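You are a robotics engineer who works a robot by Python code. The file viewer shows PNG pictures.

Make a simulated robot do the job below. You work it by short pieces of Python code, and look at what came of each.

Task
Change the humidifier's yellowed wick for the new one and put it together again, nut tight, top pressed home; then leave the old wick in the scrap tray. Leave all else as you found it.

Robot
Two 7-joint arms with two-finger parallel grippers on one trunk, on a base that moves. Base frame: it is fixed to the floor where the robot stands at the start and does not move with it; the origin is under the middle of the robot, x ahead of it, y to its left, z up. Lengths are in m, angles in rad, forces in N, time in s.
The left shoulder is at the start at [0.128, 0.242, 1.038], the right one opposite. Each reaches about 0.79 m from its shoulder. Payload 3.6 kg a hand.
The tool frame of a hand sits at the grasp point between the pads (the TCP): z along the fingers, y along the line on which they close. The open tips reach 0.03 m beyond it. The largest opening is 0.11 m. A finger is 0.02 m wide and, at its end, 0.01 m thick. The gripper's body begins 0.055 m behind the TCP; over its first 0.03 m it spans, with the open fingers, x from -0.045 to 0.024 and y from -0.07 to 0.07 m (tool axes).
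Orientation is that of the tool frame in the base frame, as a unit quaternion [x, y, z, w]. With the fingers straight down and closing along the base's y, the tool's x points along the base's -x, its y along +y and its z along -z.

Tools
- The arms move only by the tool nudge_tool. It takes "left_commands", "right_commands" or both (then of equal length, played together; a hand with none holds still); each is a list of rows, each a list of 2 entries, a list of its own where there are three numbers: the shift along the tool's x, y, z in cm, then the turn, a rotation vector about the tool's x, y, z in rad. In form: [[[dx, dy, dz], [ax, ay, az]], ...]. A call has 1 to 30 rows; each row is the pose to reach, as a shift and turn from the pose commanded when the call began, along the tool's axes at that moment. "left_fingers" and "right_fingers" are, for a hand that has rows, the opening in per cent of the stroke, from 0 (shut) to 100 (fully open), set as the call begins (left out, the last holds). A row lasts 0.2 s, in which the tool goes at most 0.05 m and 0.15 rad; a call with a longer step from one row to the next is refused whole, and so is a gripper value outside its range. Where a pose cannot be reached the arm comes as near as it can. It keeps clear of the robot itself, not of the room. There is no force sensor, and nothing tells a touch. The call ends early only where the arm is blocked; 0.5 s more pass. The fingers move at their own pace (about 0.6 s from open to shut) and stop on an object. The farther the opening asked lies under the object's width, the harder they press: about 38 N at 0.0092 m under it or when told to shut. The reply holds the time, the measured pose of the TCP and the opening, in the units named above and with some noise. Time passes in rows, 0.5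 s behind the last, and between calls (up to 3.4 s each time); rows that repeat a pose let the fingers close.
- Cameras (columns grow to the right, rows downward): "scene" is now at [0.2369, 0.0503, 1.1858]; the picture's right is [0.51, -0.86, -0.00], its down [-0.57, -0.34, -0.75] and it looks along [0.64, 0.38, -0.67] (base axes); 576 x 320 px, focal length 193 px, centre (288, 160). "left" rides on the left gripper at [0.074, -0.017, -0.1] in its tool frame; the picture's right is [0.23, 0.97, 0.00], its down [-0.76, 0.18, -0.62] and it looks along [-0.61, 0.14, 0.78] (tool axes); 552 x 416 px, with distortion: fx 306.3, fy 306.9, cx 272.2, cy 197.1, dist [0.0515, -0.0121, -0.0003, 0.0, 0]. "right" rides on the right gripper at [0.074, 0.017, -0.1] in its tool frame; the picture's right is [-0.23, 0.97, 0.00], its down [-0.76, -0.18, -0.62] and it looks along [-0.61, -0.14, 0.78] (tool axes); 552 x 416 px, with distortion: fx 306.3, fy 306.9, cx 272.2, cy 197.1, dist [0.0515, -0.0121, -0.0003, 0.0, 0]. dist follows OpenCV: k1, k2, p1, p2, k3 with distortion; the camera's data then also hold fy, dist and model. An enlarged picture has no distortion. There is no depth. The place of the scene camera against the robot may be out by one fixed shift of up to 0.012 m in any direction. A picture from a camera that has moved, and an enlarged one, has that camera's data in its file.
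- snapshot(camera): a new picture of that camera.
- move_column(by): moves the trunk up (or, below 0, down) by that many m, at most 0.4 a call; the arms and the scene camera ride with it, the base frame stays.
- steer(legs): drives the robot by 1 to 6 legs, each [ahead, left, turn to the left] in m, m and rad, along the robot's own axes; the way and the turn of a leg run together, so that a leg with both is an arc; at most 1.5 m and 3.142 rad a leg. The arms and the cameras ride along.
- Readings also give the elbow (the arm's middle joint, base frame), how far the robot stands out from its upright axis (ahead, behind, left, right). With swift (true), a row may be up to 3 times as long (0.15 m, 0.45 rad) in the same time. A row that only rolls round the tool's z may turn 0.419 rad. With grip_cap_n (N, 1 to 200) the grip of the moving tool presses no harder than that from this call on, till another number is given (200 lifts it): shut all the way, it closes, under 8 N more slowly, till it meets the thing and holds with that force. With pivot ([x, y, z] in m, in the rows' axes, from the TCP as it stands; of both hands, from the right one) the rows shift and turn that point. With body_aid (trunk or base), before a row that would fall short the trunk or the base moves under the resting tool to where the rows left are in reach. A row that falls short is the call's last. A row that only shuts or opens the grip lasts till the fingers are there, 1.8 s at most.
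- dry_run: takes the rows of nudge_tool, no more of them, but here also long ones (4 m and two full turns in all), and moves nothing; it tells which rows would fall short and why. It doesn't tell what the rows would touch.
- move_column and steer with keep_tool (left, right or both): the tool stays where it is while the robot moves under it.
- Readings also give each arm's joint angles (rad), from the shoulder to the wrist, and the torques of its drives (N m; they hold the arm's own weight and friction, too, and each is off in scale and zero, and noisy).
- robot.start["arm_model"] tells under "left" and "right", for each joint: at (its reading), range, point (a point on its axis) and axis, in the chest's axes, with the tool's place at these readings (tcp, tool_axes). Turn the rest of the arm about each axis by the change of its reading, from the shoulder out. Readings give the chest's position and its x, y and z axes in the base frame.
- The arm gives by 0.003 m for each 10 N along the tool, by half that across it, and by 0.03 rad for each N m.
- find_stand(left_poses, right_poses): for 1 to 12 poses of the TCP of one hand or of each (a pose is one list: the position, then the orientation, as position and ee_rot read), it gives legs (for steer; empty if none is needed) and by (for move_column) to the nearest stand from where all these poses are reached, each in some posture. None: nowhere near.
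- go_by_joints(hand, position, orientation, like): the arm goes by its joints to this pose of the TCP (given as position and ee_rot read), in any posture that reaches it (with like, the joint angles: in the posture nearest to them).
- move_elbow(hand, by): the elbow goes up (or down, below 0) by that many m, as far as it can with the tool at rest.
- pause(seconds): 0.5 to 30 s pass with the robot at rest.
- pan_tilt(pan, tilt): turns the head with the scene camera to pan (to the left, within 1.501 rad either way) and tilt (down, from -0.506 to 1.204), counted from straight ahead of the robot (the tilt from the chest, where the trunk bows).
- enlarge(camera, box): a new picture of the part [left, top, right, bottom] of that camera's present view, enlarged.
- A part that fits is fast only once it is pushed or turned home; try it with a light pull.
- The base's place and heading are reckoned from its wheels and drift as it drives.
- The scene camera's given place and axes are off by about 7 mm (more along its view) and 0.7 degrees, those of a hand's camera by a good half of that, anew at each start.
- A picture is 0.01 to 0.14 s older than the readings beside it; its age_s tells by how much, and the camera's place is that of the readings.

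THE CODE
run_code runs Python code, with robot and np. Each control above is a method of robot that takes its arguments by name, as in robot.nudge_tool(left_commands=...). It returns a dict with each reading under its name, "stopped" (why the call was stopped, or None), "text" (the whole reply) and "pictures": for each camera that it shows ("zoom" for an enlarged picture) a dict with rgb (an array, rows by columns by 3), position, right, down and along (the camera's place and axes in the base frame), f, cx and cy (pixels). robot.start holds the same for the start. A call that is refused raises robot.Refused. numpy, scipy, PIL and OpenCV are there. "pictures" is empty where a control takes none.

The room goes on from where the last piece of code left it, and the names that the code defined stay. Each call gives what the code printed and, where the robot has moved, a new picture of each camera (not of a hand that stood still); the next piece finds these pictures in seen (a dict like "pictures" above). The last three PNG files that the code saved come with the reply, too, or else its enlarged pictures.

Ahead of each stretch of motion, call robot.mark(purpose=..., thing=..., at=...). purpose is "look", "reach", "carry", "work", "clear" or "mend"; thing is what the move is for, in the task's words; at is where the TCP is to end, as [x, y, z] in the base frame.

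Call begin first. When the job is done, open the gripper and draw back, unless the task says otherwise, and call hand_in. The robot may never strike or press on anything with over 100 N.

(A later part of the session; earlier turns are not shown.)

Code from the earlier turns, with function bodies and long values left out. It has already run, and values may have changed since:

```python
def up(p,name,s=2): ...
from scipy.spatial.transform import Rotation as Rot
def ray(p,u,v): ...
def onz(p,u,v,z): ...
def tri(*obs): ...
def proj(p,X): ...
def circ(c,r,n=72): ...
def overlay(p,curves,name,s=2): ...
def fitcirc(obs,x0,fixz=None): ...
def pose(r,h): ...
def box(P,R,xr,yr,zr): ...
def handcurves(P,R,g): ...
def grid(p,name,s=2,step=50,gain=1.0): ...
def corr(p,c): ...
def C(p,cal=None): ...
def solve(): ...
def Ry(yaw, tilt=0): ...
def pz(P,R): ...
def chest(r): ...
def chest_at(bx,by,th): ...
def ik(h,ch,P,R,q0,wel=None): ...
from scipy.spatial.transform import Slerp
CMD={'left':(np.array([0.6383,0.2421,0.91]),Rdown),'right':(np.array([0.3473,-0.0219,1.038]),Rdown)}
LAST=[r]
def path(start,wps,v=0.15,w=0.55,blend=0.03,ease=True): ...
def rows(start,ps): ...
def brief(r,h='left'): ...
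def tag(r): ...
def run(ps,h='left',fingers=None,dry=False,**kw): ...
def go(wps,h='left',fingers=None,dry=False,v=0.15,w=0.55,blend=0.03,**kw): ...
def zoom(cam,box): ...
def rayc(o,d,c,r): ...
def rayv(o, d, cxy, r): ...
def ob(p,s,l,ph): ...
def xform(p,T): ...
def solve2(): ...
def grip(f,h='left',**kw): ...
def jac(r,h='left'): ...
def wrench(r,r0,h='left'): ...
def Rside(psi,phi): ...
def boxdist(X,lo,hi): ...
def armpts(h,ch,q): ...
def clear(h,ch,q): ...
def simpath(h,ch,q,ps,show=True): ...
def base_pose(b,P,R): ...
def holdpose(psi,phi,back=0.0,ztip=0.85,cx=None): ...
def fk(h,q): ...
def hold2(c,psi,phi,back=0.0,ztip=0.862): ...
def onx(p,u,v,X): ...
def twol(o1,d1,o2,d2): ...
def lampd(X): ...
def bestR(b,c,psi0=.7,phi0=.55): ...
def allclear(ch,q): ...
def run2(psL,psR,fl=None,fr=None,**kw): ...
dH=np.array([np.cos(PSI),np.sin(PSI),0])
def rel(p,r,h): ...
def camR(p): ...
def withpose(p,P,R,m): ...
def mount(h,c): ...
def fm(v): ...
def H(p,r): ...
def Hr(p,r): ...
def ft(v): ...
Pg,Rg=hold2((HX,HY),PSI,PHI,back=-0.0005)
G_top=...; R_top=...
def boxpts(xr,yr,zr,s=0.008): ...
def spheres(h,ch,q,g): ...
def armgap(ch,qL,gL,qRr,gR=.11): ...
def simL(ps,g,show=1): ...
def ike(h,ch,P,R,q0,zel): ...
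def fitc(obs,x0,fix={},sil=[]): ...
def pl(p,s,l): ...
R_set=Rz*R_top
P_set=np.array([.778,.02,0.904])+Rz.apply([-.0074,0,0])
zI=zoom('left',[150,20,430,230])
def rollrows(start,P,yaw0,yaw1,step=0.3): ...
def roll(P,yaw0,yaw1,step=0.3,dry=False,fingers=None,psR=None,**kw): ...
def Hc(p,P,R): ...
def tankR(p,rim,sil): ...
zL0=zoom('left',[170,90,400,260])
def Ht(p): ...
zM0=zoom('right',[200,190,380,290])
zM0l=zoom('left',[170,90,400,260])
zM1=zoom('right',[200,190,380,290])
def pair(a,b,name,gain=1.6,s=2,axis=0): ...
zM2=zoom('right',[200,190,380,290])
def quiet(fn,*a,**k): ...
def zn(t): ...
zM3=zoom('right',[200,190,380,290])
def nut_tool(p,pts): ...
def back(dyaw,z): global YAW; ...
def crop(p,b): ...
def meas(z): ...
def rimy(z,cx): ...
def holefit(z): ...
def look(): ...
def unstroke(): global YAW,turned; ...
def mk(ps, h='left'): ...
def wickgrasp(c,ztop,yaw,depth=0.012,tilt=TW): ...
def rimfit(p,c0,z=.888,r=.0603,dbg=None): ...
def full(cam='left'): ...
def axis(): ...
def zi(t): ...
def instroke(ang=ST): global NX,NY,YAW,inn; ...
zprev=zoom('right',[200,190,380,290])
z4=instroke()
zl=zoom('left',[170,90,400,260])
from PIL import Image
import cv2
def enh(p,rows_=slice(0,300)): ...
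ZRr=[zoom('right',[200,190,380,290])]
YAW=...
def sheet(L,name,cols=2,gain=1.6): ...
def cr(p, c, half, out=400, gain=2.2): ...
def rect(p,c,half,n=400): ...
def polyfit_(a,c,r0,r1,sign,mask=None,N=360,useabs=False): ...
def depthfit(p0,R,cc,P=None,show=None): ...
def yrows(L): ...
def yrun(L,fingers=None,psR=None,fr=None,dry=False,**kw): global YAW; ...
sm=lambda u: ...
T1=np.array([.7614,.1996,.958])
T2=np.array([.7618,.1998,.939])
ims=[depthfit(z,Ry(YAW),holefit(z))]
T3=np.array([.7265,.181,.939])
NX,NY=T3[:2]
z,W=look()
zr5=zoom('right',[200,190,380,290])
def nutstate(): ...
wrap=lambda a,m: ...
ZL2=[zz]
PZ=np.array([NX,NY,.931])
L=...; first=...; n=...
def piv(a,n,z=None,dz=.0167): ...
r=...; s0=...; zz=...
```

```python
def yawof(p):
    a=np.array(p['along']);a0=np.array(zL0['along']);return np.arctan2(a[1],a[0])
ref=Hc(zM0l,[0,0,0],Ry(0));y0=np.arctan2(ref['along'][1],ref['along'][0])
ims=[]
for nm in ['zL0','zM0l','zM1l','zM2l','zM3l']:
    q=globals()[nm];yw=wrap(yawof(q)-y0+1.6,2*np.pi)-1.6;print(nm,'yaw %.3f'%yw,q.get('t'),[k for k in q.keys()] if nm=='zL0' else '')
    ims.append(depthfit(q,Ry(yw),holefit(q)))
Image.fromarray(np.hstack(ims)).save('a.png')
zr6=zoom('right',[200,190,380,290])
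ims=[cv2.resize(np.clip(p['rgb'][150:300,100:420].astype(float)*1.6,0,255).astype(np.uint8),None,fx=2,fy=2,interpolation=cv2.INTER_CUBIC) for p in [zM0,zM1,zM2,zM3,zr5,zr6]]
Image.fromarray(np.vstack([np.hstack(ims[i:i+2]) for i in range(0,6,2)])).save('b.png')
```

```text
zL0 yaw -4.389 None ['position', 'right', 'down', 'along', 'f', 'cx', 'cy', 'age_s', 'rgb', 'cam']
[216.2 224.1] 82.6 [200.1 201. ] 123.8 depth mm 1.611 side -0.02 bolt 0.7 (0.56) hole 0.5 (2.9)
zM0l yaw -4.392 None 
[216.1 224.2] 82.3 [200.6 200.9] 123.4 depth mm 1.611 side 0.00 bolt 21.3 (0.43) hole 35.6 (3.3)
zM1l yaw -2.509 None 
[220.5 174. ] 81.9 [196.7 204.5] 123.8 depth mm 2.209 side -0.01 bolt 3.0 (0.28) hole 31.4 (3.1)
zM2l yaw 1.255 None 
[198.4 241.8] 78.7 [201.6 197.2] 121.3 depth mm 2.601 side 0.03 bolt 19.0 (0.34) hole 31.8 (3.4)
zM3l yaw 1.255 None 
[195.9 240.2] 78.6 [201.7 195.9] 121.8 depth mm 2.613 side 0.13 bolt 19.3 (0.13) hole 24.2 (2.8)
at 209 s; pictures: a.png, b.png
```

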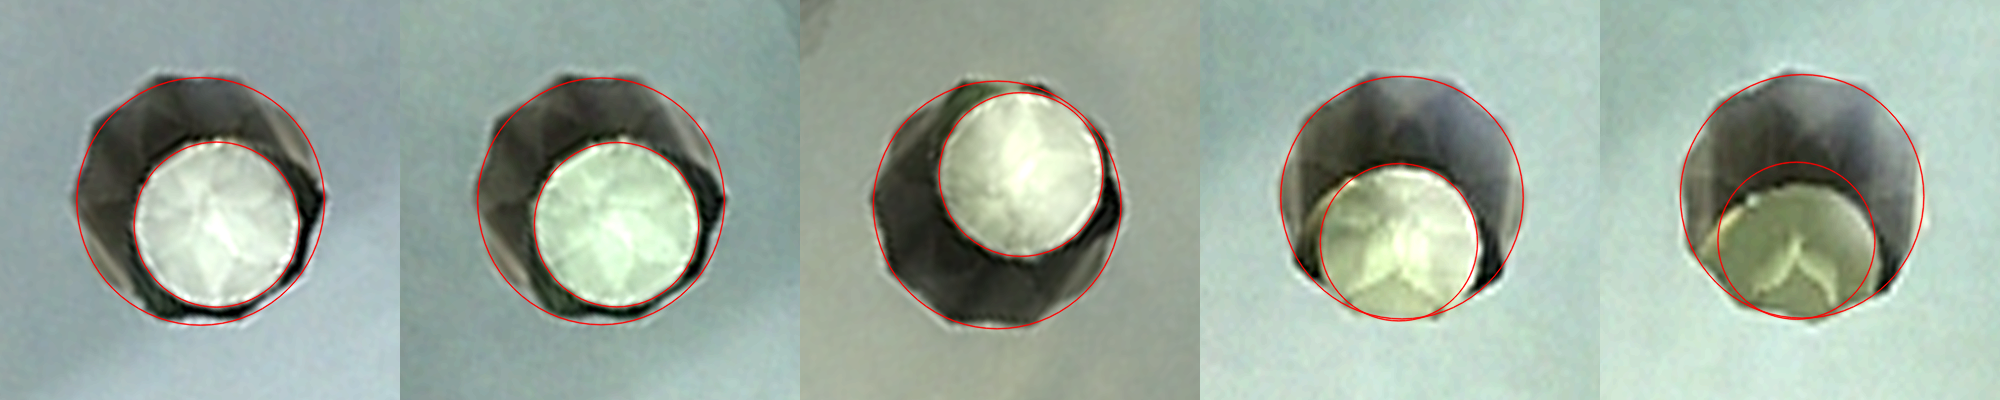

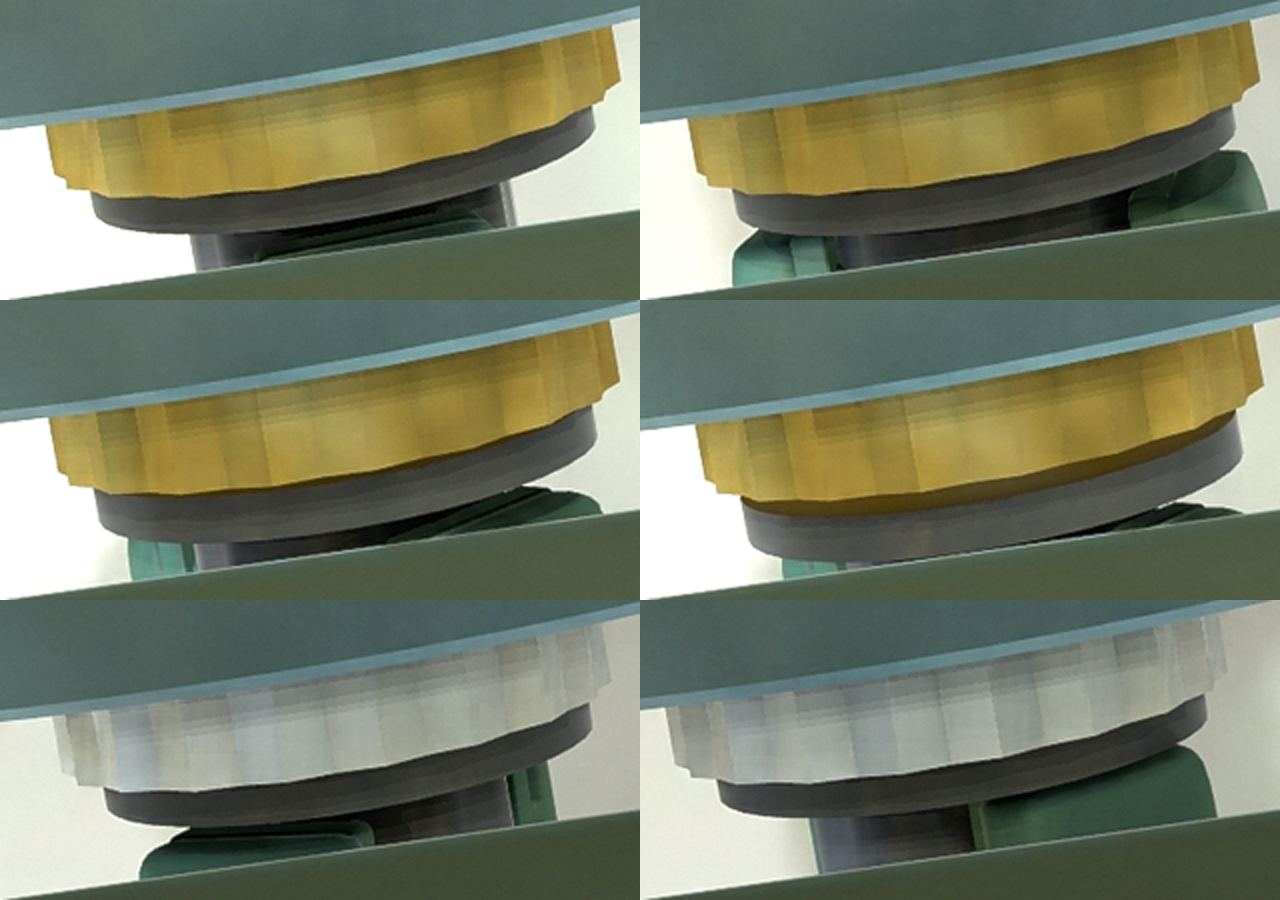

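```python
ims=[depthfit(zl,Ry(-4.4),holefit(zl))]
for nm in ['zK','zJ','zJ2','zKs','zJs']:
    q=globals()[nm];print(nm,q['f'],q['cam'],q['position'])
def up(p,box,s=6,gain=1.5):
    return cv2.resize(np.clip(p['rgb'][box[1]:box[3],box[0]:box[2]].astype(float)*gain,0,255).astype(np.uint8),None,fx=s,fy=s,interpolation=cv2.INTER_CUBIC)
ims=[up(p,(110,190,230,290),4) for p in [zM0,zM1,zM2,zM3,ZRr[0],ZRr[1],ZRr[2],ZRr[3],zr5]]
Image.fromarray(np.vstack([np.hstack(ims[i:i+3]) for i in range(0,9,3)])).save('b.png')
def edges(p,x0,x1):
    g=np.log(cv2.GaussianBlur(p['rgb'].astype(float),(0,0),.8)+5);out=[]
    for x in range(x0,x1):
        col=g[:,x];lum=col.mean(1);br=col[:,2]-col[:,0]
        def pk(d,a,b):
            k=a+d[a:b].argmax();return k+.5+.5*(d[k-1]-d[k+1])/(d[k-1]-2*d[k]+d[k+1])
        rim=pk(-np.diff(br),180,220);w=pk(-np.diff(lum),232,256);f=pk(np.diff(lum),int(w)+7,int(w)+35)
        out.append((rim,w,f))
    return np.array(out)
for nm,p in [('zM0',zM0),('zM1',zM1),('zM2',zM2),('zM3',zM3),('zprev',zprev),('z4',z4),('f0',ZRr[0]),('f1',ZRr[1]),('f2',ZRr[2]),('f3',ZRr[3]),('zr5',zr5),('zr6',zr6)]:
    lum=p['rgb'].astype(float).mean(2);row=lum[252 if nm not in('zr6',) else 246];xl=140+np.argmin(np.diff(row[140:170])) if nm!='zr6' else 130+np.argmin(np.diff(row[130:170]))
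    e=edges(p,xl+14,xl+24);m=np.median(e,0);print(nm,xl,m.round(2),'wick-rim %.2f band %.2f flange-rim %.2f'%(m[1]-m[0],m[2]-m[1],m[2]-m[0]))
```

```text
[222.5 229.7] 81.8 [199.5 195.6] 123.4 depth mm 2.350 side -0.02 bolt 19.7 (0.31) hole 2.9 (3.1)
zK 1437.3 left [0.7875 0.1399 1.0832]
zJ 570.7 left [0.6929 0.2551 1.1068]
zJ2 1626.6 left [0.6929 0.2551 1.1068]
zKs 1233.5 scene [0.2939 0.0124 1.1989]
zJs 1233.5 scene [0.2942 0.0126 1.1988]
zM0 145 [207.49 248.34 264.42] wick-rim 40.85 band 16.09 flange-rim 56.94
zM1 147 [204.14 246.58 274.07] wick-rim 42.44 band 27.48 flange-rim 69.93
zM2 147 [203.63 246.22 268.25] wick-rim 42.59 band 22.04 flange-rim 64.62
zM3 150 [207.03 249.97 277.4 ] wick-rim 42.94 band 27.43 flange-rim 70.37
zprev 144 [204.39 246.45 271.01] wick-rim 42.05 band 24.56 flange-rim 66.62
z4 142 [207.91 248.66 266.61] wick-rim 40.76 band 17.95 flange-rim 58.71
f0 144 [207.76 251.   269.53] wick-rim 43.24 band 18.53 flange-rim 61.77
f1 145 [206.47 249.83 275.14] wick-rim 43.35 band 25.31 flange-rim 68.67
f2 146 [206.37 248.44 264.43] wick-rim 42.07 band 15.99 flange-rim 58.06
f3 148 [202.96 246.21 262.18] wick-rim 43.25 band 15.97 flange-rim 59.22
zr5 152 [201.91 245.57 260.92] wick-rim 43.66 band 15.35 flange-rim 59.01
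zr6 139 [197.64 241.59 256.62] wick-rim 43.96 band 15.03 flange-rim 58.99
at 209 s; pictures: b.png
```

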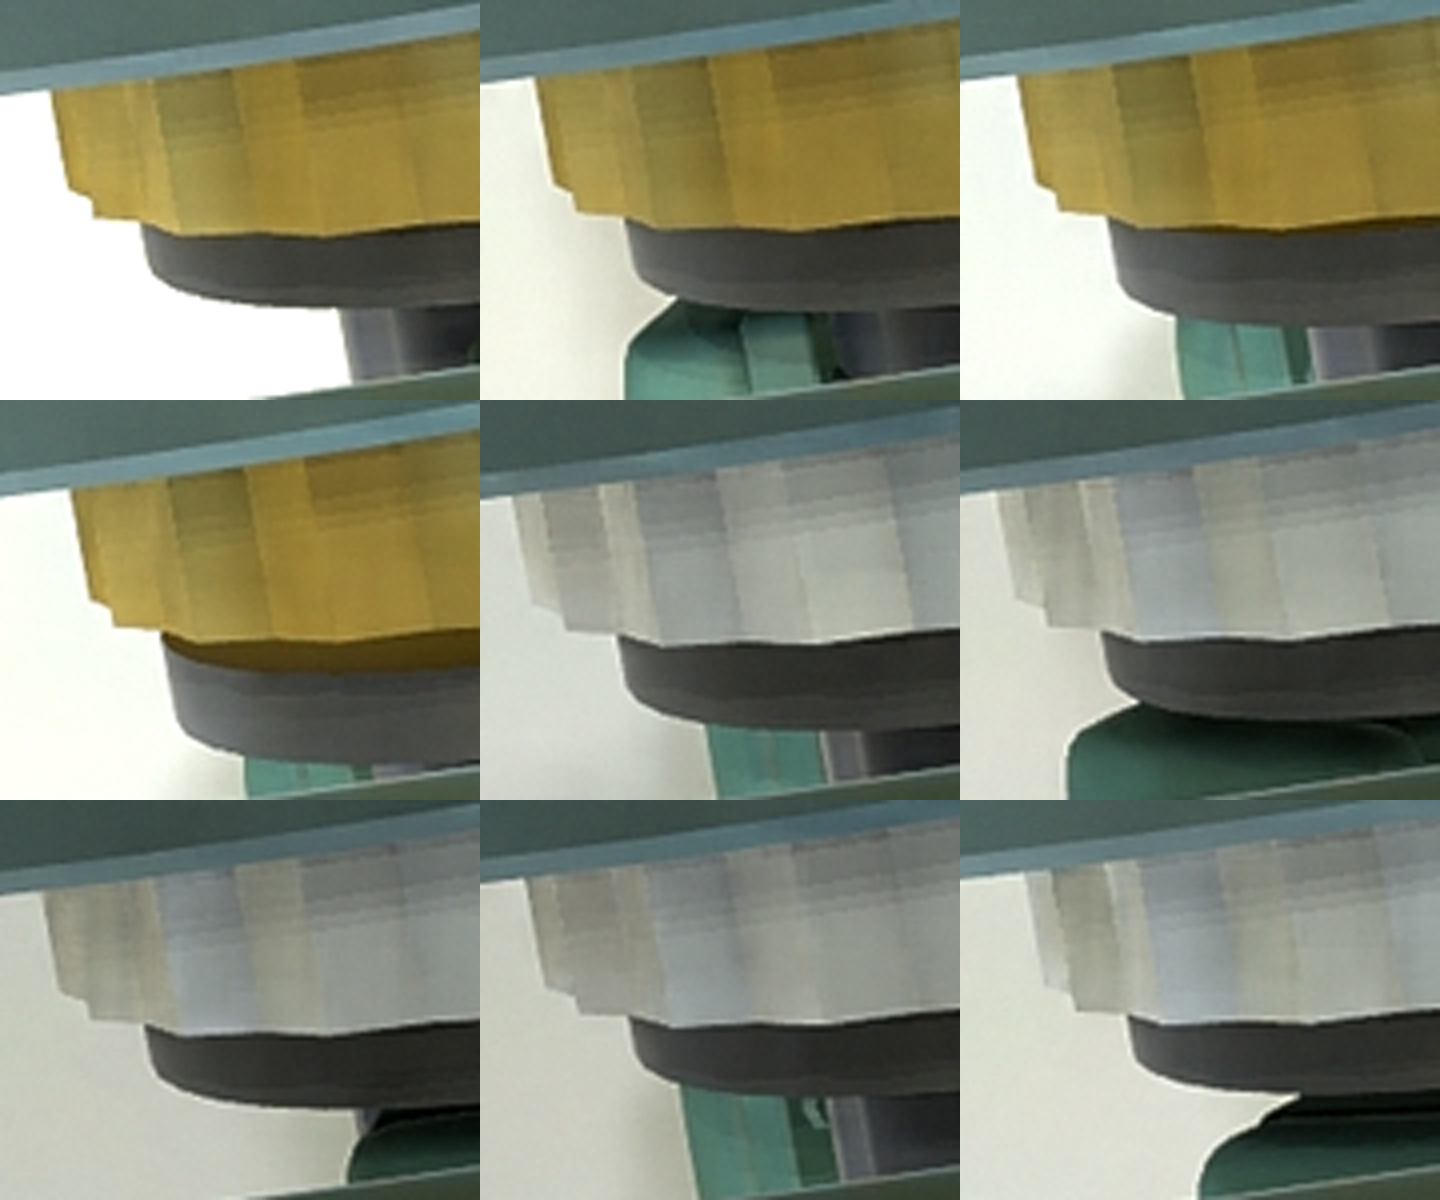

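```python
robot.mark(purpose="work",thing="nut",at=[float(NX),float(NY),0.937])
first=True
for a in [.24,.24,.24]:
    L=piv(a,3,z=.9235)
    if first:
        P0=CMD['left'][0];L=[(np.r_[P0[:2],.927],YAW),(np.r_[P0[:2],.9235],YAW)]+L;first=False
    r=yrun(L)
    s,zz=nutstate();ZL2.append(zz)
    slip=wrap(s['hole']-s0['hole']+np.degrees(a),36);tk=wrap(s['bolt']-s0['bolt']+6,22.5)-6
    print('   slip',round(slip,1),'tank',round(tk,1));s0=s
    if abs(slip)>5 or abs(tk)>4 or r['stopped']: break
sheet(ZL2[2:],'a.png',2,2.2)
```

```text
off mm [-0.3 -2.2  0. ]
t 210.5 stopped None P [0.7256 0.1811 0.9368] err mm [-2.   0.3 13.3] rot err [-0.002 -0.001  0.025] gap 0.0271
  q [1.957, 0.344, -1.398, 0.897, 2.297, -2.22, -0.571] tau [6.34, -0.17, 0.14, 1.37, -0.23, -0.4, -0.39] elbow [0.469, 0.3001, 1.0699] chest [0.1537, -0.0306, 1.0466]
    {'depth': np.float64(1.843), 'bolt': np.float64(18.5), 'hole': np.float64(14.1), 'px': (np.float64(261.7), np.float64(185.9))}
   slip 0.8 tank -10.7
at 210 s; pictures: scene, left, a.png
```

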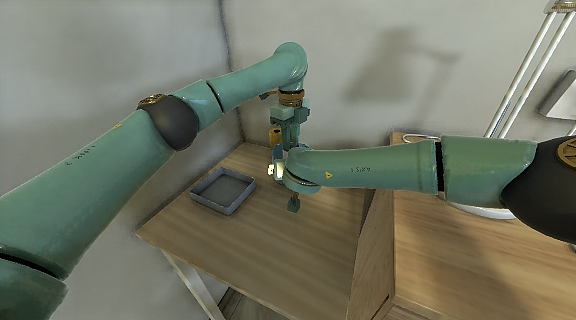

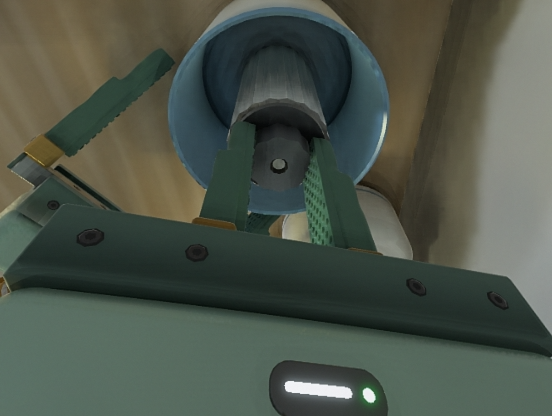

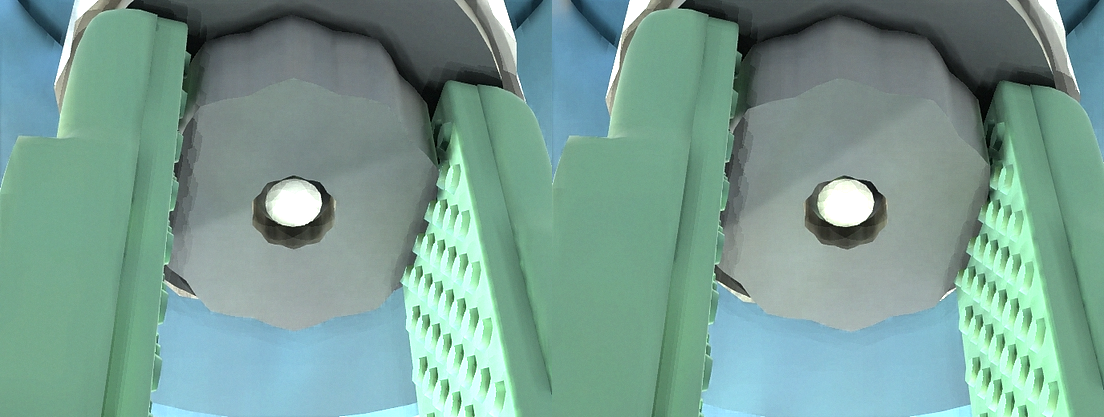

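```python
zz=zoom('left',[170,90,400,260]);cx,cy=holefit(zz);hc=onz(Ht(zz),cx,cy,.0167);ot=np.array([hc[0]-.0002,hc[1],0])
A0=CMD['left'][0]+CMD['left'][1].apply(ot);A1=np.array([.7265,.181,0]);print(A0)
robot.mark(purpose="mend",thing="humidifier",at=[.7265,.181,0.937])
zs=[.931,.938,.9415,.942,.942,.942,.942,.942,.9405,.938,.9368];us=[0,0,.04,.19,.35,.52,.69,.85,.97,1,1]
L=[]
for z_,u in zip(zs,us):
    y=YAW+.853*u;p=A0+(A1-A0)*u-Ry(y).apply(ot);p[2]=z_;L.append((p,y))
r=yrun(L)
s,zz=nutstate()
robot.mark(purpose="clear",thing="nut",at=[.7265,.181,0.96])
r=grip(45)
s,zz=nutstate();grid(zz,'a.png',2,2)
z,W=look();print(axis()[0])
print(P_set,R_set.as_quat(),G_top,R_top.as_quat())
```

```text
[0.7268 0.1788 0.9235]
t 212.9 stopped None P [0.7244 0.1853 0.9386] err mm [-1.1  2.3  1.8] rot err [0.002 0.003 0.001] gap 0.0271
  q [2.03, 0.365, -1.559, 0.922, 2.374, -2.119, 0.206] tau [18.97, 0.64, 8.83, 0.89, -0.06, -0.11, 0.13] elbow [0.4622, 0.3026, 1.0892] chest [0.1572, -0.0298, 1.0457]
    {'depth': np.float64(1.851), 'bolt': np.float64(0.2), 'hole': np.float64(27.6), 'px': (np.float64(261.6), np.float64(185.9))}
t 213.6 stopped None P [0.7238 0.1836 0.9391] err mm [-1.7  0.6  2.3] rot err [ 0.002 -0.004 -0.   ] gap 0.05
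  q [2.028, 0.37, -1.559, 0.937, 2.363, -2.11, 0.209] tau [16.48, 0.88, 7.45, 0.89, -0.1, -0.15, 0.11] elbow [0.4636, 0.3066, 1.0899] chest [0.1578, -0.0295, 1.0458]
["left joints allow a turn about the tool's z of: [3.665, -3.142]"]
    {'depth': np.float64(1.818), 'bolt': np.float64(21.7), 'hole': np.float64(27.5), 'px': (np.float64(265.9), np.float64(185.6))}
turns 4.50 yaw -1.06 hole 265.9 185.6 rim-hole 117.4 W [0.7279 0.1808 0.9368]
axis [0.7265 0.1824] off mm [ 1.  -0.6] 0.0595 (68, 0.05)
[0.7265 0.1824]
[0.7706 0.0193 0.904 ] [-0.044   0.9794  0.0089  0.1969] [0.7189 0.1816 0.9853] [ 0.005   0.9804 -0.001   0.1971]
at 214 s; pictures: scene, left, a.png
```

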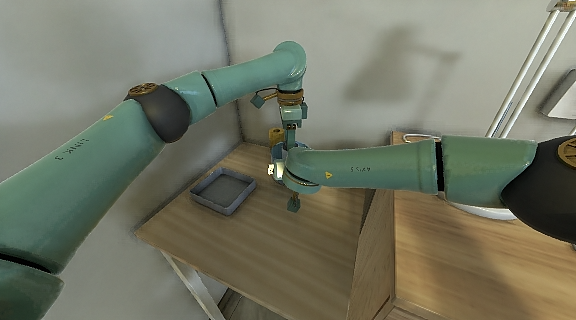

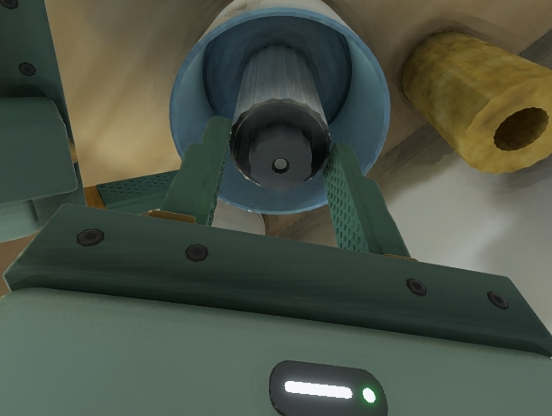

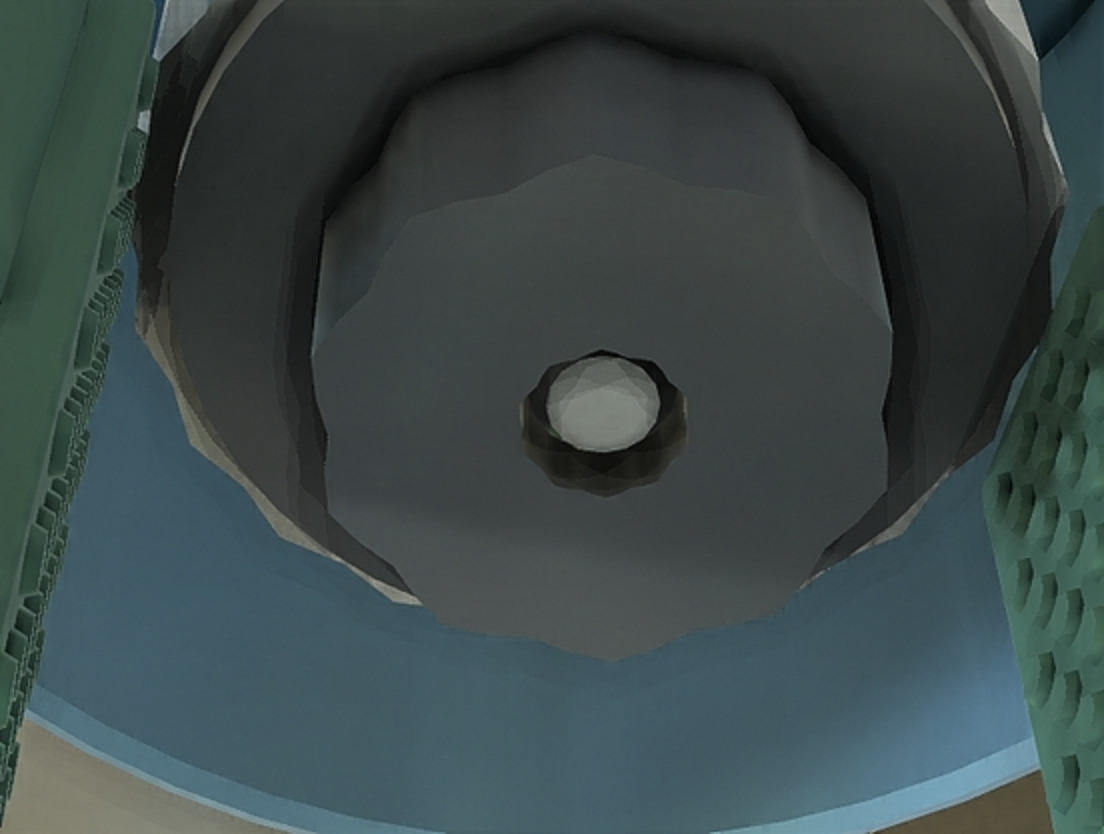

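```python
P0,R0=CMD['left']
Rm=Slerp([0,1],Rot.concatenate([R0,R_set]))
zt=R_set.apply([0,0,1])
wps=[(np.r_[P0[:2],.972],Rm([.1])[0]),(np.array([.745,.11,.99]),Rm([.65])[0]),(P_set+[-.004,0,.07],R_set),(P_set+[-.002,0,.035],R_set)]
psT=path(CMD['left'],wps,v=.13,w=.6)
o=simL(psT+path(psT[-1],[(P_set,R_set)],v=.06),.064,1)
run(psT,dry=True)
```

```text
0 [0.725 0.183 0.943] [ 2.04  0.36 -1.56  0.92  2.38 -2.11  0.23] e 0.0 el [0.465 0.305 1.089] gap 0.029 [0.68 0.17 0.95]
1 [0.726 0.183 0.962] [ 2.07  0.37 -1.57  0.93  2.4  -2.12  0.29] e 0.0 el [0.463 0.306 1.1  ] gap 0.029 [0.68 0.17 0.95]
2 [0.728 0.175 0.974] [ 2.1   0.37 -1.58  0.94  2.39 -2.08  0.39] e 0.0 el [0.461 0.305 1.107] gap 0.027 [0.69 0.15 0.94]
3 [0.731 0.162 0.977] [ 2.11  0.36 -1.59  0.97  2.36 -2.02  0.5 ] e 0.0 el [0.461 0.303 1.11 ] gap 0.024 [0.69 0.13 0.94]
4 [0.735 0.149 0.98 ] [ 2.12  0.35 -1.6   0.99  2.33 -1.96  0.61] e 0.0 el [0.461 0.299 1.114] gap 0.023 [0.7  0.12 0.95]
5 [0.738 0.136 0.984] [ 2.14  0.33 -1.62  1.01  2.29 -1.9   0.73] e 0.0 el [0.462 0.294 1.118] gap 0.022 [0.71 0.1  0.95]
6 [0.742 0.122 0.987] [ 2.15  0.31 -1.64  1.02  2.26 -1.85  0.84] e 0.0 el [0.462 0.288 1.122] gap 0.032 [0.72 0.08 0.95]
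7 [0.746 0.106 0.988] [ 2.16  0.28 -1.66  1.02  2.22 -1.8   0.97] e 0.0 el [0.464 0.278 1.125] gap 0.048 [0.73 0.08 0.95]
8 [0.751 0.084 0.985] [ 2.17  0.22 -1.68  1.    2.18 -1.74  1.09] e 0.0 el [0.467 0.262 1.126] gap 0.047 [0.63 0.07 1.04]
9 [0.757 0.06  0.981] [ 2.17  0.15 -1.71  0.96  2.14 -1.7   1.21] e 0.0 el [0.469 0.24  1.126] gap 0.05 [0.64 0.07 1.03]
10 [0.763 0.035 0.977] [ 2.17  0.07 -1.74  0.9   2.11 -1.66  1.32] e 0.0 el [0.471 0.214 1.125] gap 0.061 [0.64 0.03 1.02]
11 [0.767 0.02  0.964] [ 2.15  0.02 -1.76  0.86  2.07 -1.63  1.4 ] e 0.0 el [0.473 0.199 1.119] gap 0.055 [0.57 0.12 1.13]
12 [0.768 0.019 0.945] [ 2.12  0.02 -1.78  0.88  2.04 -1.59  1.4 ] e 0.0 el [0.475 0.2   1.11 ] gap 0.043 [0.57 0.12 1.11]
13 [0.769 0.019 0.939] [ 2.11  0.03 -1.78  0.88  2.03 -1.58  1.4 ] e 0.0 el [0.475 0.201 1.107] gap 0.039 [0.57 0.12 1.11]
14 [0.769 0.019 0.936] [ 2.1   0.03 -1.78  0.88  2.02 -1.57  1.4 ] e 0.0 el [0.476 0.201 1.105] gap 0.037 [0.57 0.12 1.11]
15 [0.769 0.019 0.927] [ 2.09  0.03 -1.79  0.89  2.01 -1.55  1.4 ] e 0.0 el [0.477 0.201 1.101] gap 0.032 [0.57 0.12 1.1 ]
16 [0.77  0.019 0.916] [ 2.07  0.03 -1.8   0.89  1.99 -1.53  1.4 ] e 0.0 el [0.478 0.202 1.095] gap 0.025 [0.57 0.12 1.09]
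17 [0.77  0.019 0.907] [ 2.06  0.03 -1.8   0.9   1.97 -1.51  1.4 ] e 0.0 el [0.478 0.202 1.091] gap 0.02 [0.57 0.12 1.09]
18 [0.771 0.019 0.904] [ 2.06  0.03 -1.8   0.9   1.97 -1.51  1.4 ] e 0.0 el [0.479 0.202 1.089] gap 0.018 [0.57 0.12 1.09]
14 rows; every row is in reach
at 214 s; pictures: scene
```

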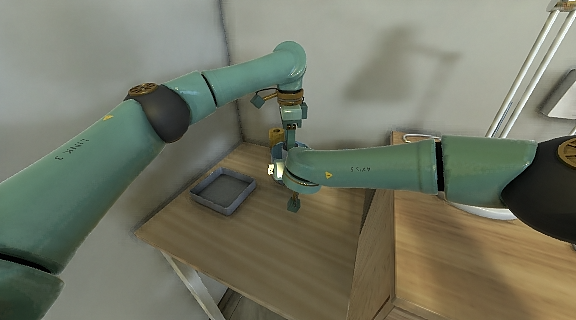

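```python
def sim2(psL,psR,g,show=1):
    r=LAST[0];ch=chest(r);q=np.array(r['left_joint angles']);qr=np.array(r['right_joint angles'])
    n=max(len(psL),len(psR))
    for k in range(n):
        P,R=psL[min(k,len(psL)-1)];Pr,Rr=psR[min(k,len(psR)-1)]
        q,e,el=ik('left',ch,P,R,q);qr,er,elr=ik('right',ch,Pr,Rr,qr)
        if k%show==0 or k==n-1:print(k,np.round(P,3),'e',round(e,1),round(er,1),'el',np.round(el,3),np.round(elr,3),'gap',*armgap(ch,q,g,qr),'R',allclear(ch,qr))
    return q,qr
Pg2=Pg-.045*dH
psR=path(CMD['right'],[(Pg2,Rg)],v=.06)
q,qr=sim2(psT+path(psT[-1],[(P_set,R_set)],v=.06),psR,.064,2)
run(psR,'right',dry=True)
```

```text
0 [0.725 0.183 0.943] e 0.0 0.0 el [0.465 0.305 1.089] [ 0.481 -0.189  1.089] gap 0.032 [0.68 0.17 0.94] R ([0.109, 0.072, 0.146], 0.132, array([ 0.481, -0.189,  1.089]), array([0.539, 0.075, 0.984]))
2 [0.728 0.175 0.974] e 0.0 0.0 el [0.461 0.305 1.107] [ 0.482 -0.198  1.096] gap 0.047 [0.69 0.15 0.94] R ([0.113, 0.072, 0.138], 0.131, array([ 0.482, -0.198,  1.096]), array([0.524, 0.066, 0.984]))
4 [0.735 0.149 0.98 ] e 0.0 0.0 el [0.461 0.299 1.114] [ 0.483 -0.205  1.102] gap 0.06 [0.7  0.12 0.95] R ([0.117, 0.071, 0.129], 0.131, array([ 0.483, -0.205,  1.102]), array([0.509, 0.058, 0.984]))
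6 [0.742 0.122 0.987] e 0.0 0.0 el [0.462 0.288 1.122] [ 0.483 -0.206  1.103] gap 0.066 [0.72 0.08 0.95] R ([0.117, 0.071, 0.128], 0.131, array([ 0.483, -0.206,  1.103]), array([0.507, 0.057, 0.984]))
8 [0.751 0.084 0.985] e 0.0 0.0 el [0.467 0.262 1.126] [ 0.483 -0.206  1.103] gap 0.074 [0.63 0.07 1.04] R ([0.117, 0.071, 0.128], 0.131, array([ 0.483, -0.206,  1.103]), array([0.507, 0.057, 0.984]))
10 [0.763 0.035 0.977] e 0.0 0.0 el [0.471 0.214 1.125] [ 0.483 -0.206  1.103] gap 0.067 [0.64 0.03 1.02] R ([0.117, 0.071, 0.128], 0.131, array([ 0.483, -0.206,  1.103]), array([0.507, 0.057, 0.984]))
12 [0.768 0.019 0.945] e 0.0 0.0 el [0.475 0.2   1.11 ] [ 0.483 -0.206  1.103] gap 0.058 [0.65 0.01 0.99] R ([0.117, 0.071, 0.128], 0.131, array([ 0.483, -0.206,  1.103]), array([0.507, 0.057, 0.984]))
14 [0.769 0.019 0.936] e 0.0 0.0 el [0.476 0.201 1.105] [ 0.483 -0.206  1.103] gap 0.054 [0.65 0.01 0.98] R ([0.117, 0.071, 0.128], 0.131, array([ 0.483, -0.206,  1.103]), array([0.507, 0.057, 0.984]))
16 [0.77  0.019 0.916] e 0.0 0.0 el [0.478 0.202 1.095] [ 0.483 -0.206  1.103] gap 0.047 [0.56 0.13 1.09] R ([0.117, 0.071, 0.128], 0.131, array([ 0.483, -0.206,  1.103]), array([0.507, 0.057, 0.984]))
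18 [0.771 0.019 0.904] e 0.0 0.0 el [0.479 0.202 1.089] [ 0.483 -0.206  1.103] gap 0.041 [0.57 0.12 1.09] R ([0.117, 0.071, 0.128], 0.131, array([ 0.483, -0.206,  1.103]), array([0.507, 0.057, 0.984]))
6 rows; every row is in reach
at 214 s; pictures: scene
```

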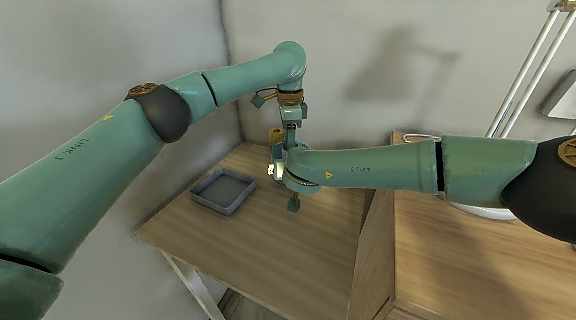

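```python
robot.mark(purpose="reach",thing="top",at=[float(a) for a in P_set])
r=run2(psT,psR,fl=58)
zZ=zoom('left',[150,20,430,230])
pZ=Hc(zZ,*CMD['left'])
def circ(c,z,r,n=72):
    t=np.linspace(0,2*np.pi,n);return np.c_[c[0]+r*np.cos(t),c[1]+r*np.sin(t),np.full(n,z)]
cT=P_set[:2]+Rot.from_rotvec([0,0,.1]).apply([.0074,0,0])[:2]
overlay(pZ,[circ(cT,.899,.0188),circ(cT,.872,.0188),circ(cT,.872,.055)],'a.png')
overlay(Hc(zI,P_set,R_set),[circ(cT,.899,.0188),circ(cT,.872,.0188),circ(cT,.872,.055)],'b.png')
```

```text
t 217.0 stopped None P [0.7687 0.0194 0.9408] err mm [0.1 0.1 1.8] rot err [-0.002 -0.002 -0.   ] gap 0.0642
  q [2.136, 0.028, -1.826, 0.892, 2.063, -1.546, 1.391] tau [15.84, 1.15, 6.87, -0.96, -0.32, -0.02, 0.06] elbow [0.471, 0.1984, 1.1146] chest [0.1574, -0.0293, 1.0455]
t 217.0 stopped None P [0.6401 0.1325 0.8733] err mm [-0.1 -0.3  1.1] rot err [-0.003 -0.    -0.   ] gap 0.1097
  q [2.131, -0.098, -2.011, 1.578, -2.679, 1.07, -1.745] tau [13.96, 3.18, 7.56, -1.43, -0.67, -0.1, -0.04] elbow [0.4809, -0.2061, 1.1054] chest [0.1574, -0.0293, 1.0455]
at 217 s; pictures: scene, right, left, a.png, b.png
```

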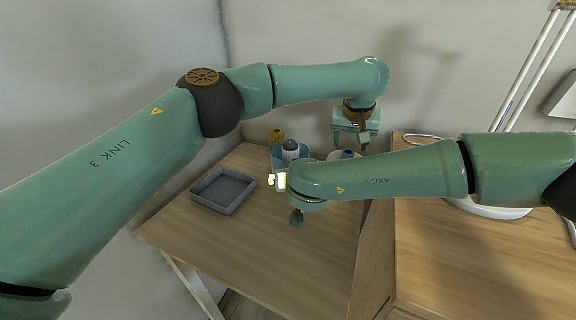

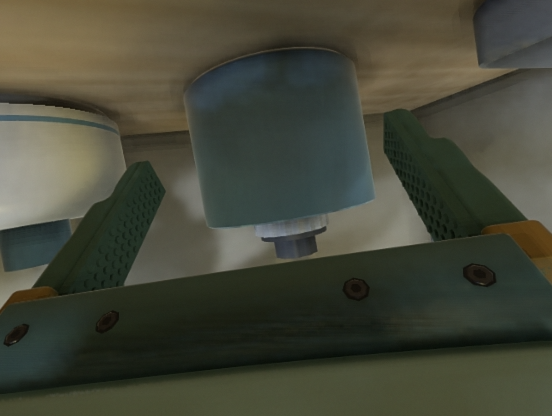

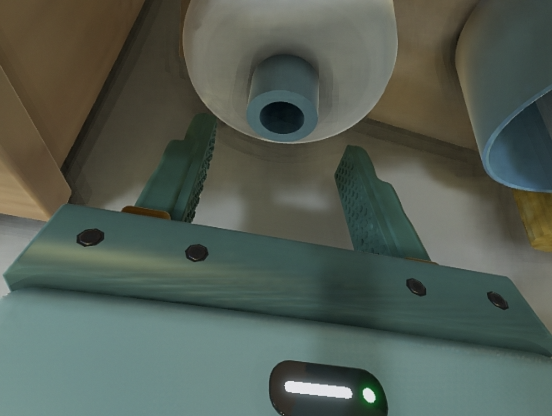

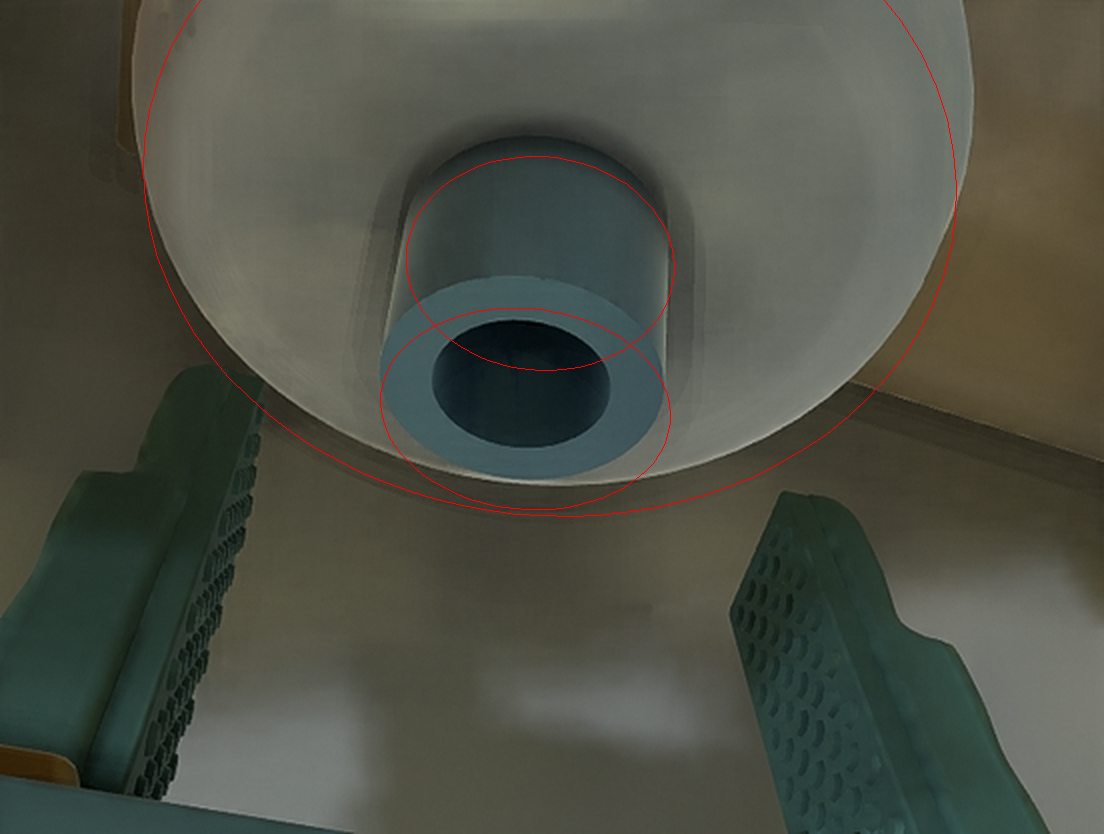

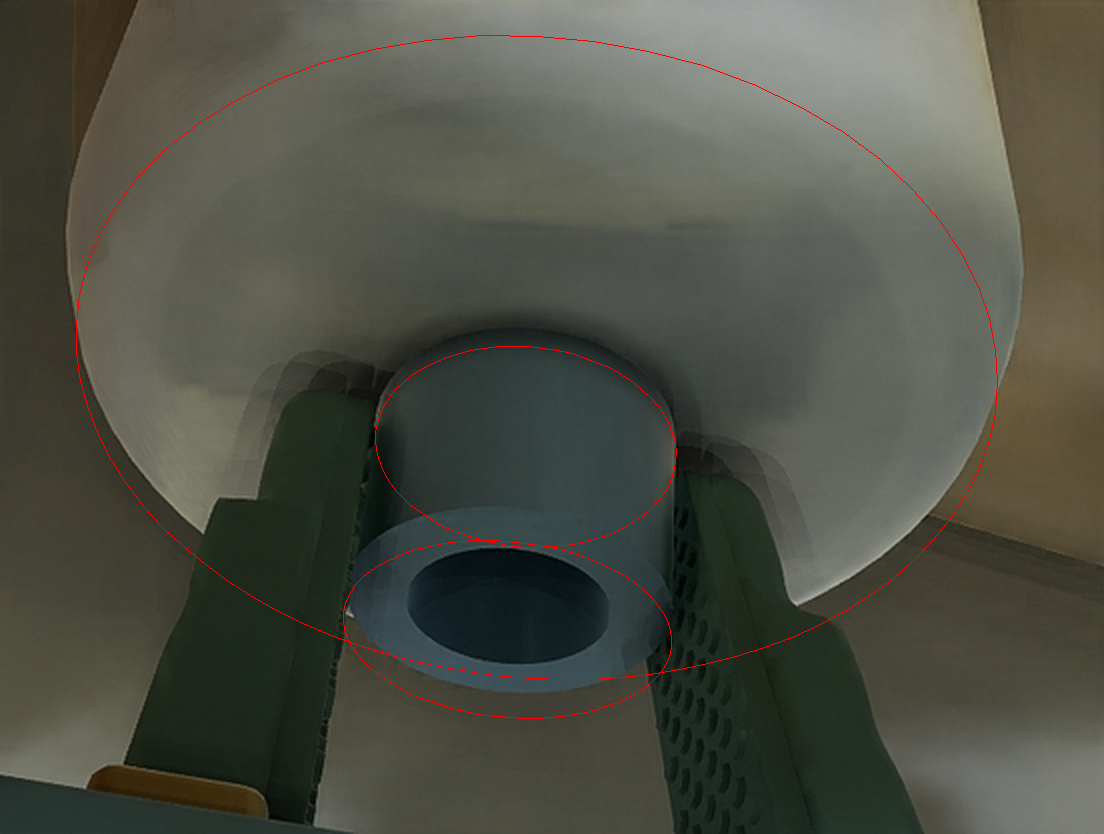

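```python
r=go([(P_set,R_set)],v=.07)
r=grip(0)
zZ2=zoom('left',[150,20,430,230])
pair(zI,zZ2,'a.png',1.4)
```

```text
t 218.3 stopped None P [0.7702 0.0212 0.9048] err mm [-0.4  1.9  0.8] rot err [-0.002 -0.002 -0.   ] gap 0.0642
  q [2.079, 0.035, -1.841, 0.916, 1.995, -1.484, 1.398] tau [16.29, 0.87, 7.12, -0.74, -0.31, 0.01, 0.09] elbow [0.4771, 0.206, 1.0961] chest [0.1574, -0.0293, 1.0455]
["left joints allow a turn about the tool's z of: [4.363, -1.92]"]
t 219.1 stopped None P [0.7703 0.0208 0.905 ] err mm [-0.3  1.5  1. ] rot err [ 0. -0.  0.] gap 0.0373
  q [2.079, 0.031, -1.841, 0.908, 1.997, -1.485, 1.395] tau [15.66, 1.45, 7.2, -0.11, -0.19, 0.06, 0.05] elbow [0.4774, 0.1983, 1.0915] chest [0.1571, -0.0293, 1.0456]
["left joints allow a turn about the tool's z of: [4.363, -1.92]"]
at 219 s; pictures: scene, left, a.png
```

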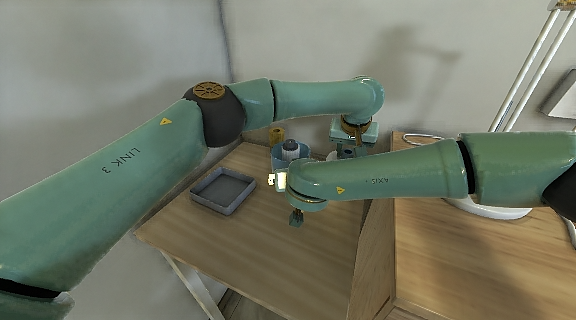

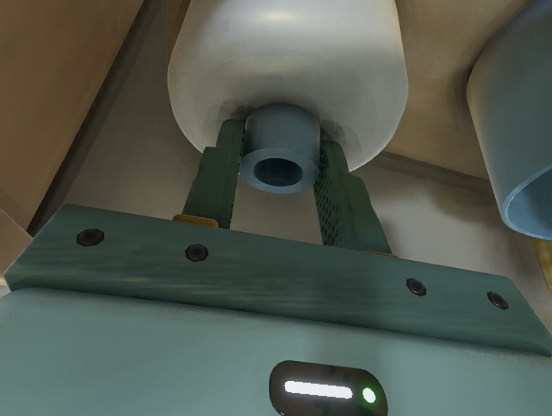

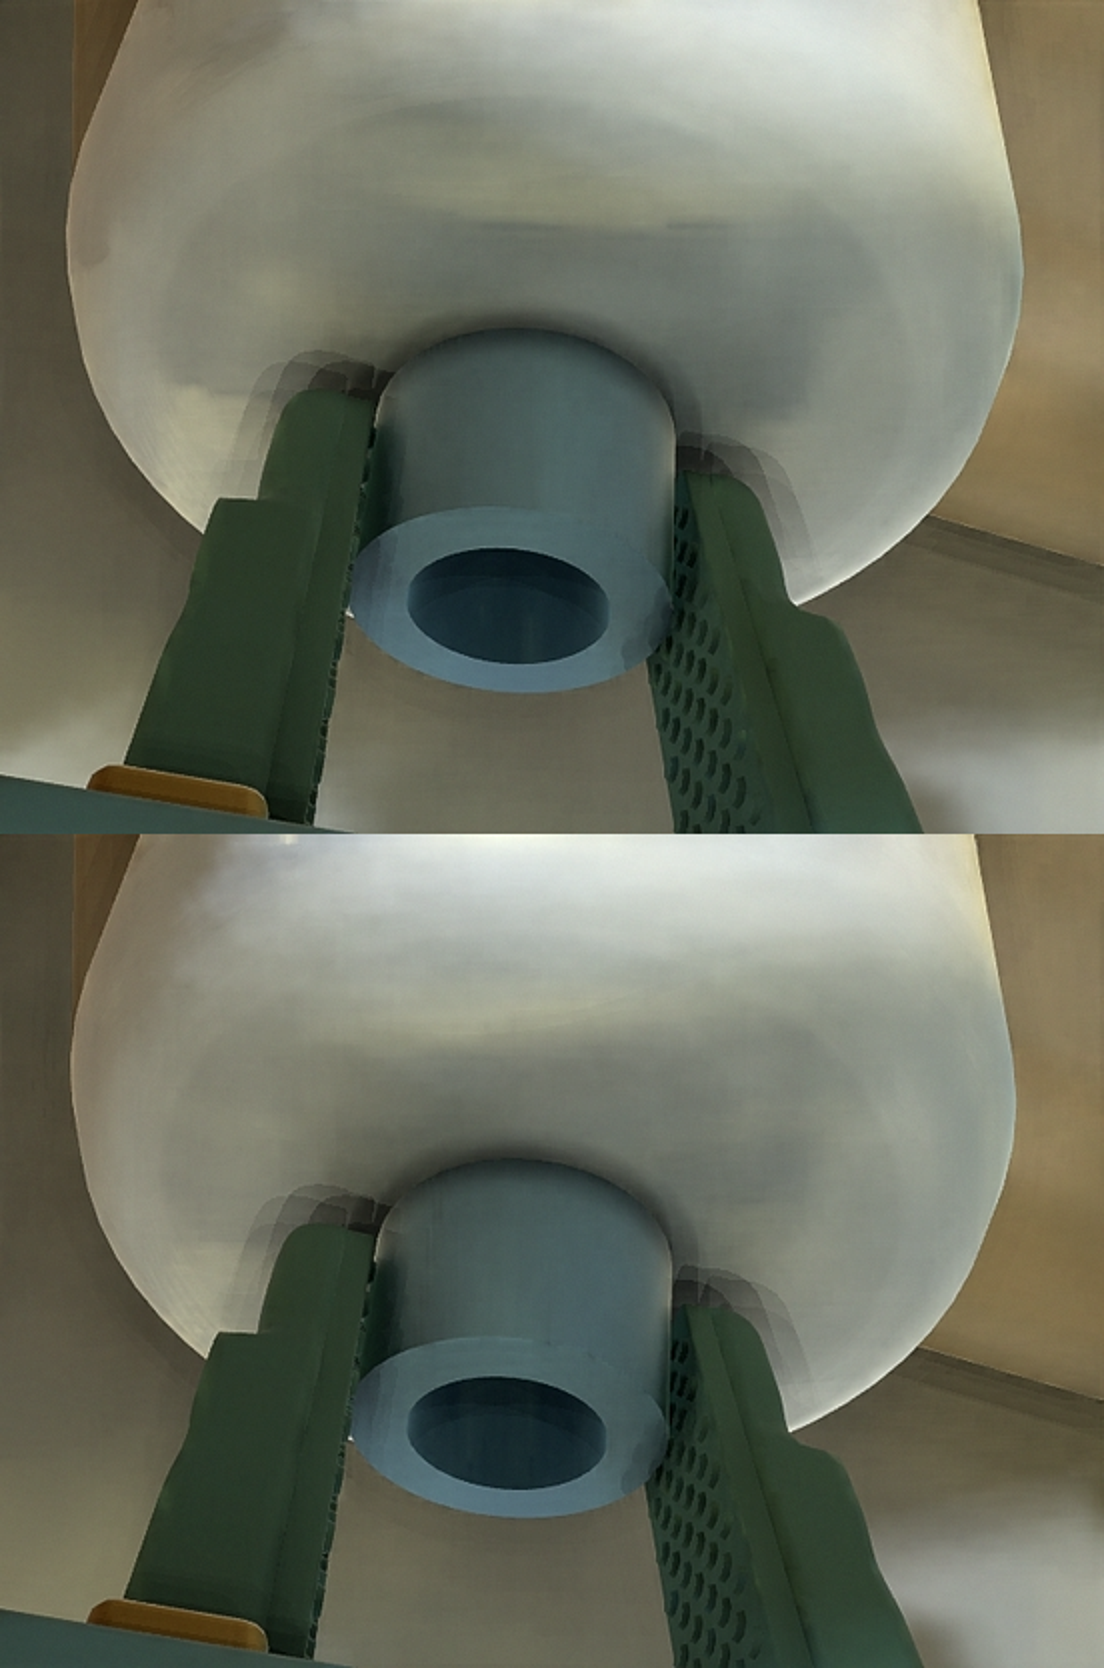

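```python
G2=np.array([.7182,.1818,.9867])
robot.mark(purpose="carry",thing="top",at=[float(a) for a in G2])
Rm=Slerp([0,1],Rot.concatenate([R_set,R_top]))
wps=[(np.r_[P_set[:2],1.02],R_set),(np.array([.746,.10,1.052]),Rm([.5])[0]),(np.r_[G2[:2],1.052],R_top),(G2+[0,0,.016],R_top)]
ps=path(CMD['left'],wps,v=.12,blend=.022)
o=simL(ps,.04,0);print('min gap',min(a[3][0] for a in o),'max err',max(a[1] for a in o),'elbow y',max(a[2][1] for a in o))
for p,R in ps: 
    d=np.linalg.norm(p[:2]+[.0085,0]-[.7268,.1818]);print('%.3f %.3f'%(d,p[2]-.1065),end=' | ')
run(ps,dry=True)
```

```text
min gap 0.042 max err 1.6568916807485562e-05 elbow y 0.3652227615638113
0.171 0.803 | 0.171 0.820 | 0.171 0.843 | 0.171 0.866 | 0.171 0.889 | 0.166 0.909 | 0.151 0.921 | 0.130 0.929 | 0.109 0.937 | 0.087 0.943 | 0.065 0.945 | 0.042 0.946 | 0.019 0.945 | 0.004 0.938 | 0.000 0.919 | 0.000 0.902 | 0.000 0.896 | 17 rows; every row is in reach
at 219 s; pictures: scene
```

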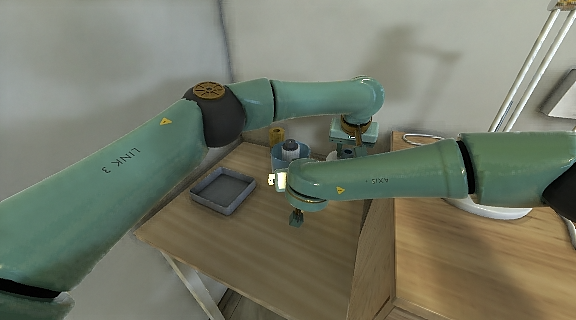

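```python
r=run(ps)
zA1=zoom('right',[150,150,420,300]);grid(zA1,'a.png',2,1.4)
zA2_=zoom('left',[130,0,450,240]);grid(zA2_,'b.png',2,1.4)
zA3_=zoom('scene',[250,110,330,175]);grid(zA3_,'c.png',2,1.2)
```

```text
t 223.0 stopped None P [0.7159 0.1823 1.0043] err mm [-2.3  0.5  1.6] rot err [ 0.001 -0.002  0.006] gap 0.0373
  q [2.267, 0.583, -1.737, 1.414, 2.103, -1.669, 1.299] tau [15.06, -0.37, 10.05, -0.74, -0.36, 0.06, 0.14] elbow [0.4223, 0.3665, 1.1406] chest [0.1573, -0.0291, 1.0459]
["left joints allow a turn about the tool's z of: [4.538, -2.094]"]
at 223 s; pictures: scene, left, a.png, b.png, c.png
```

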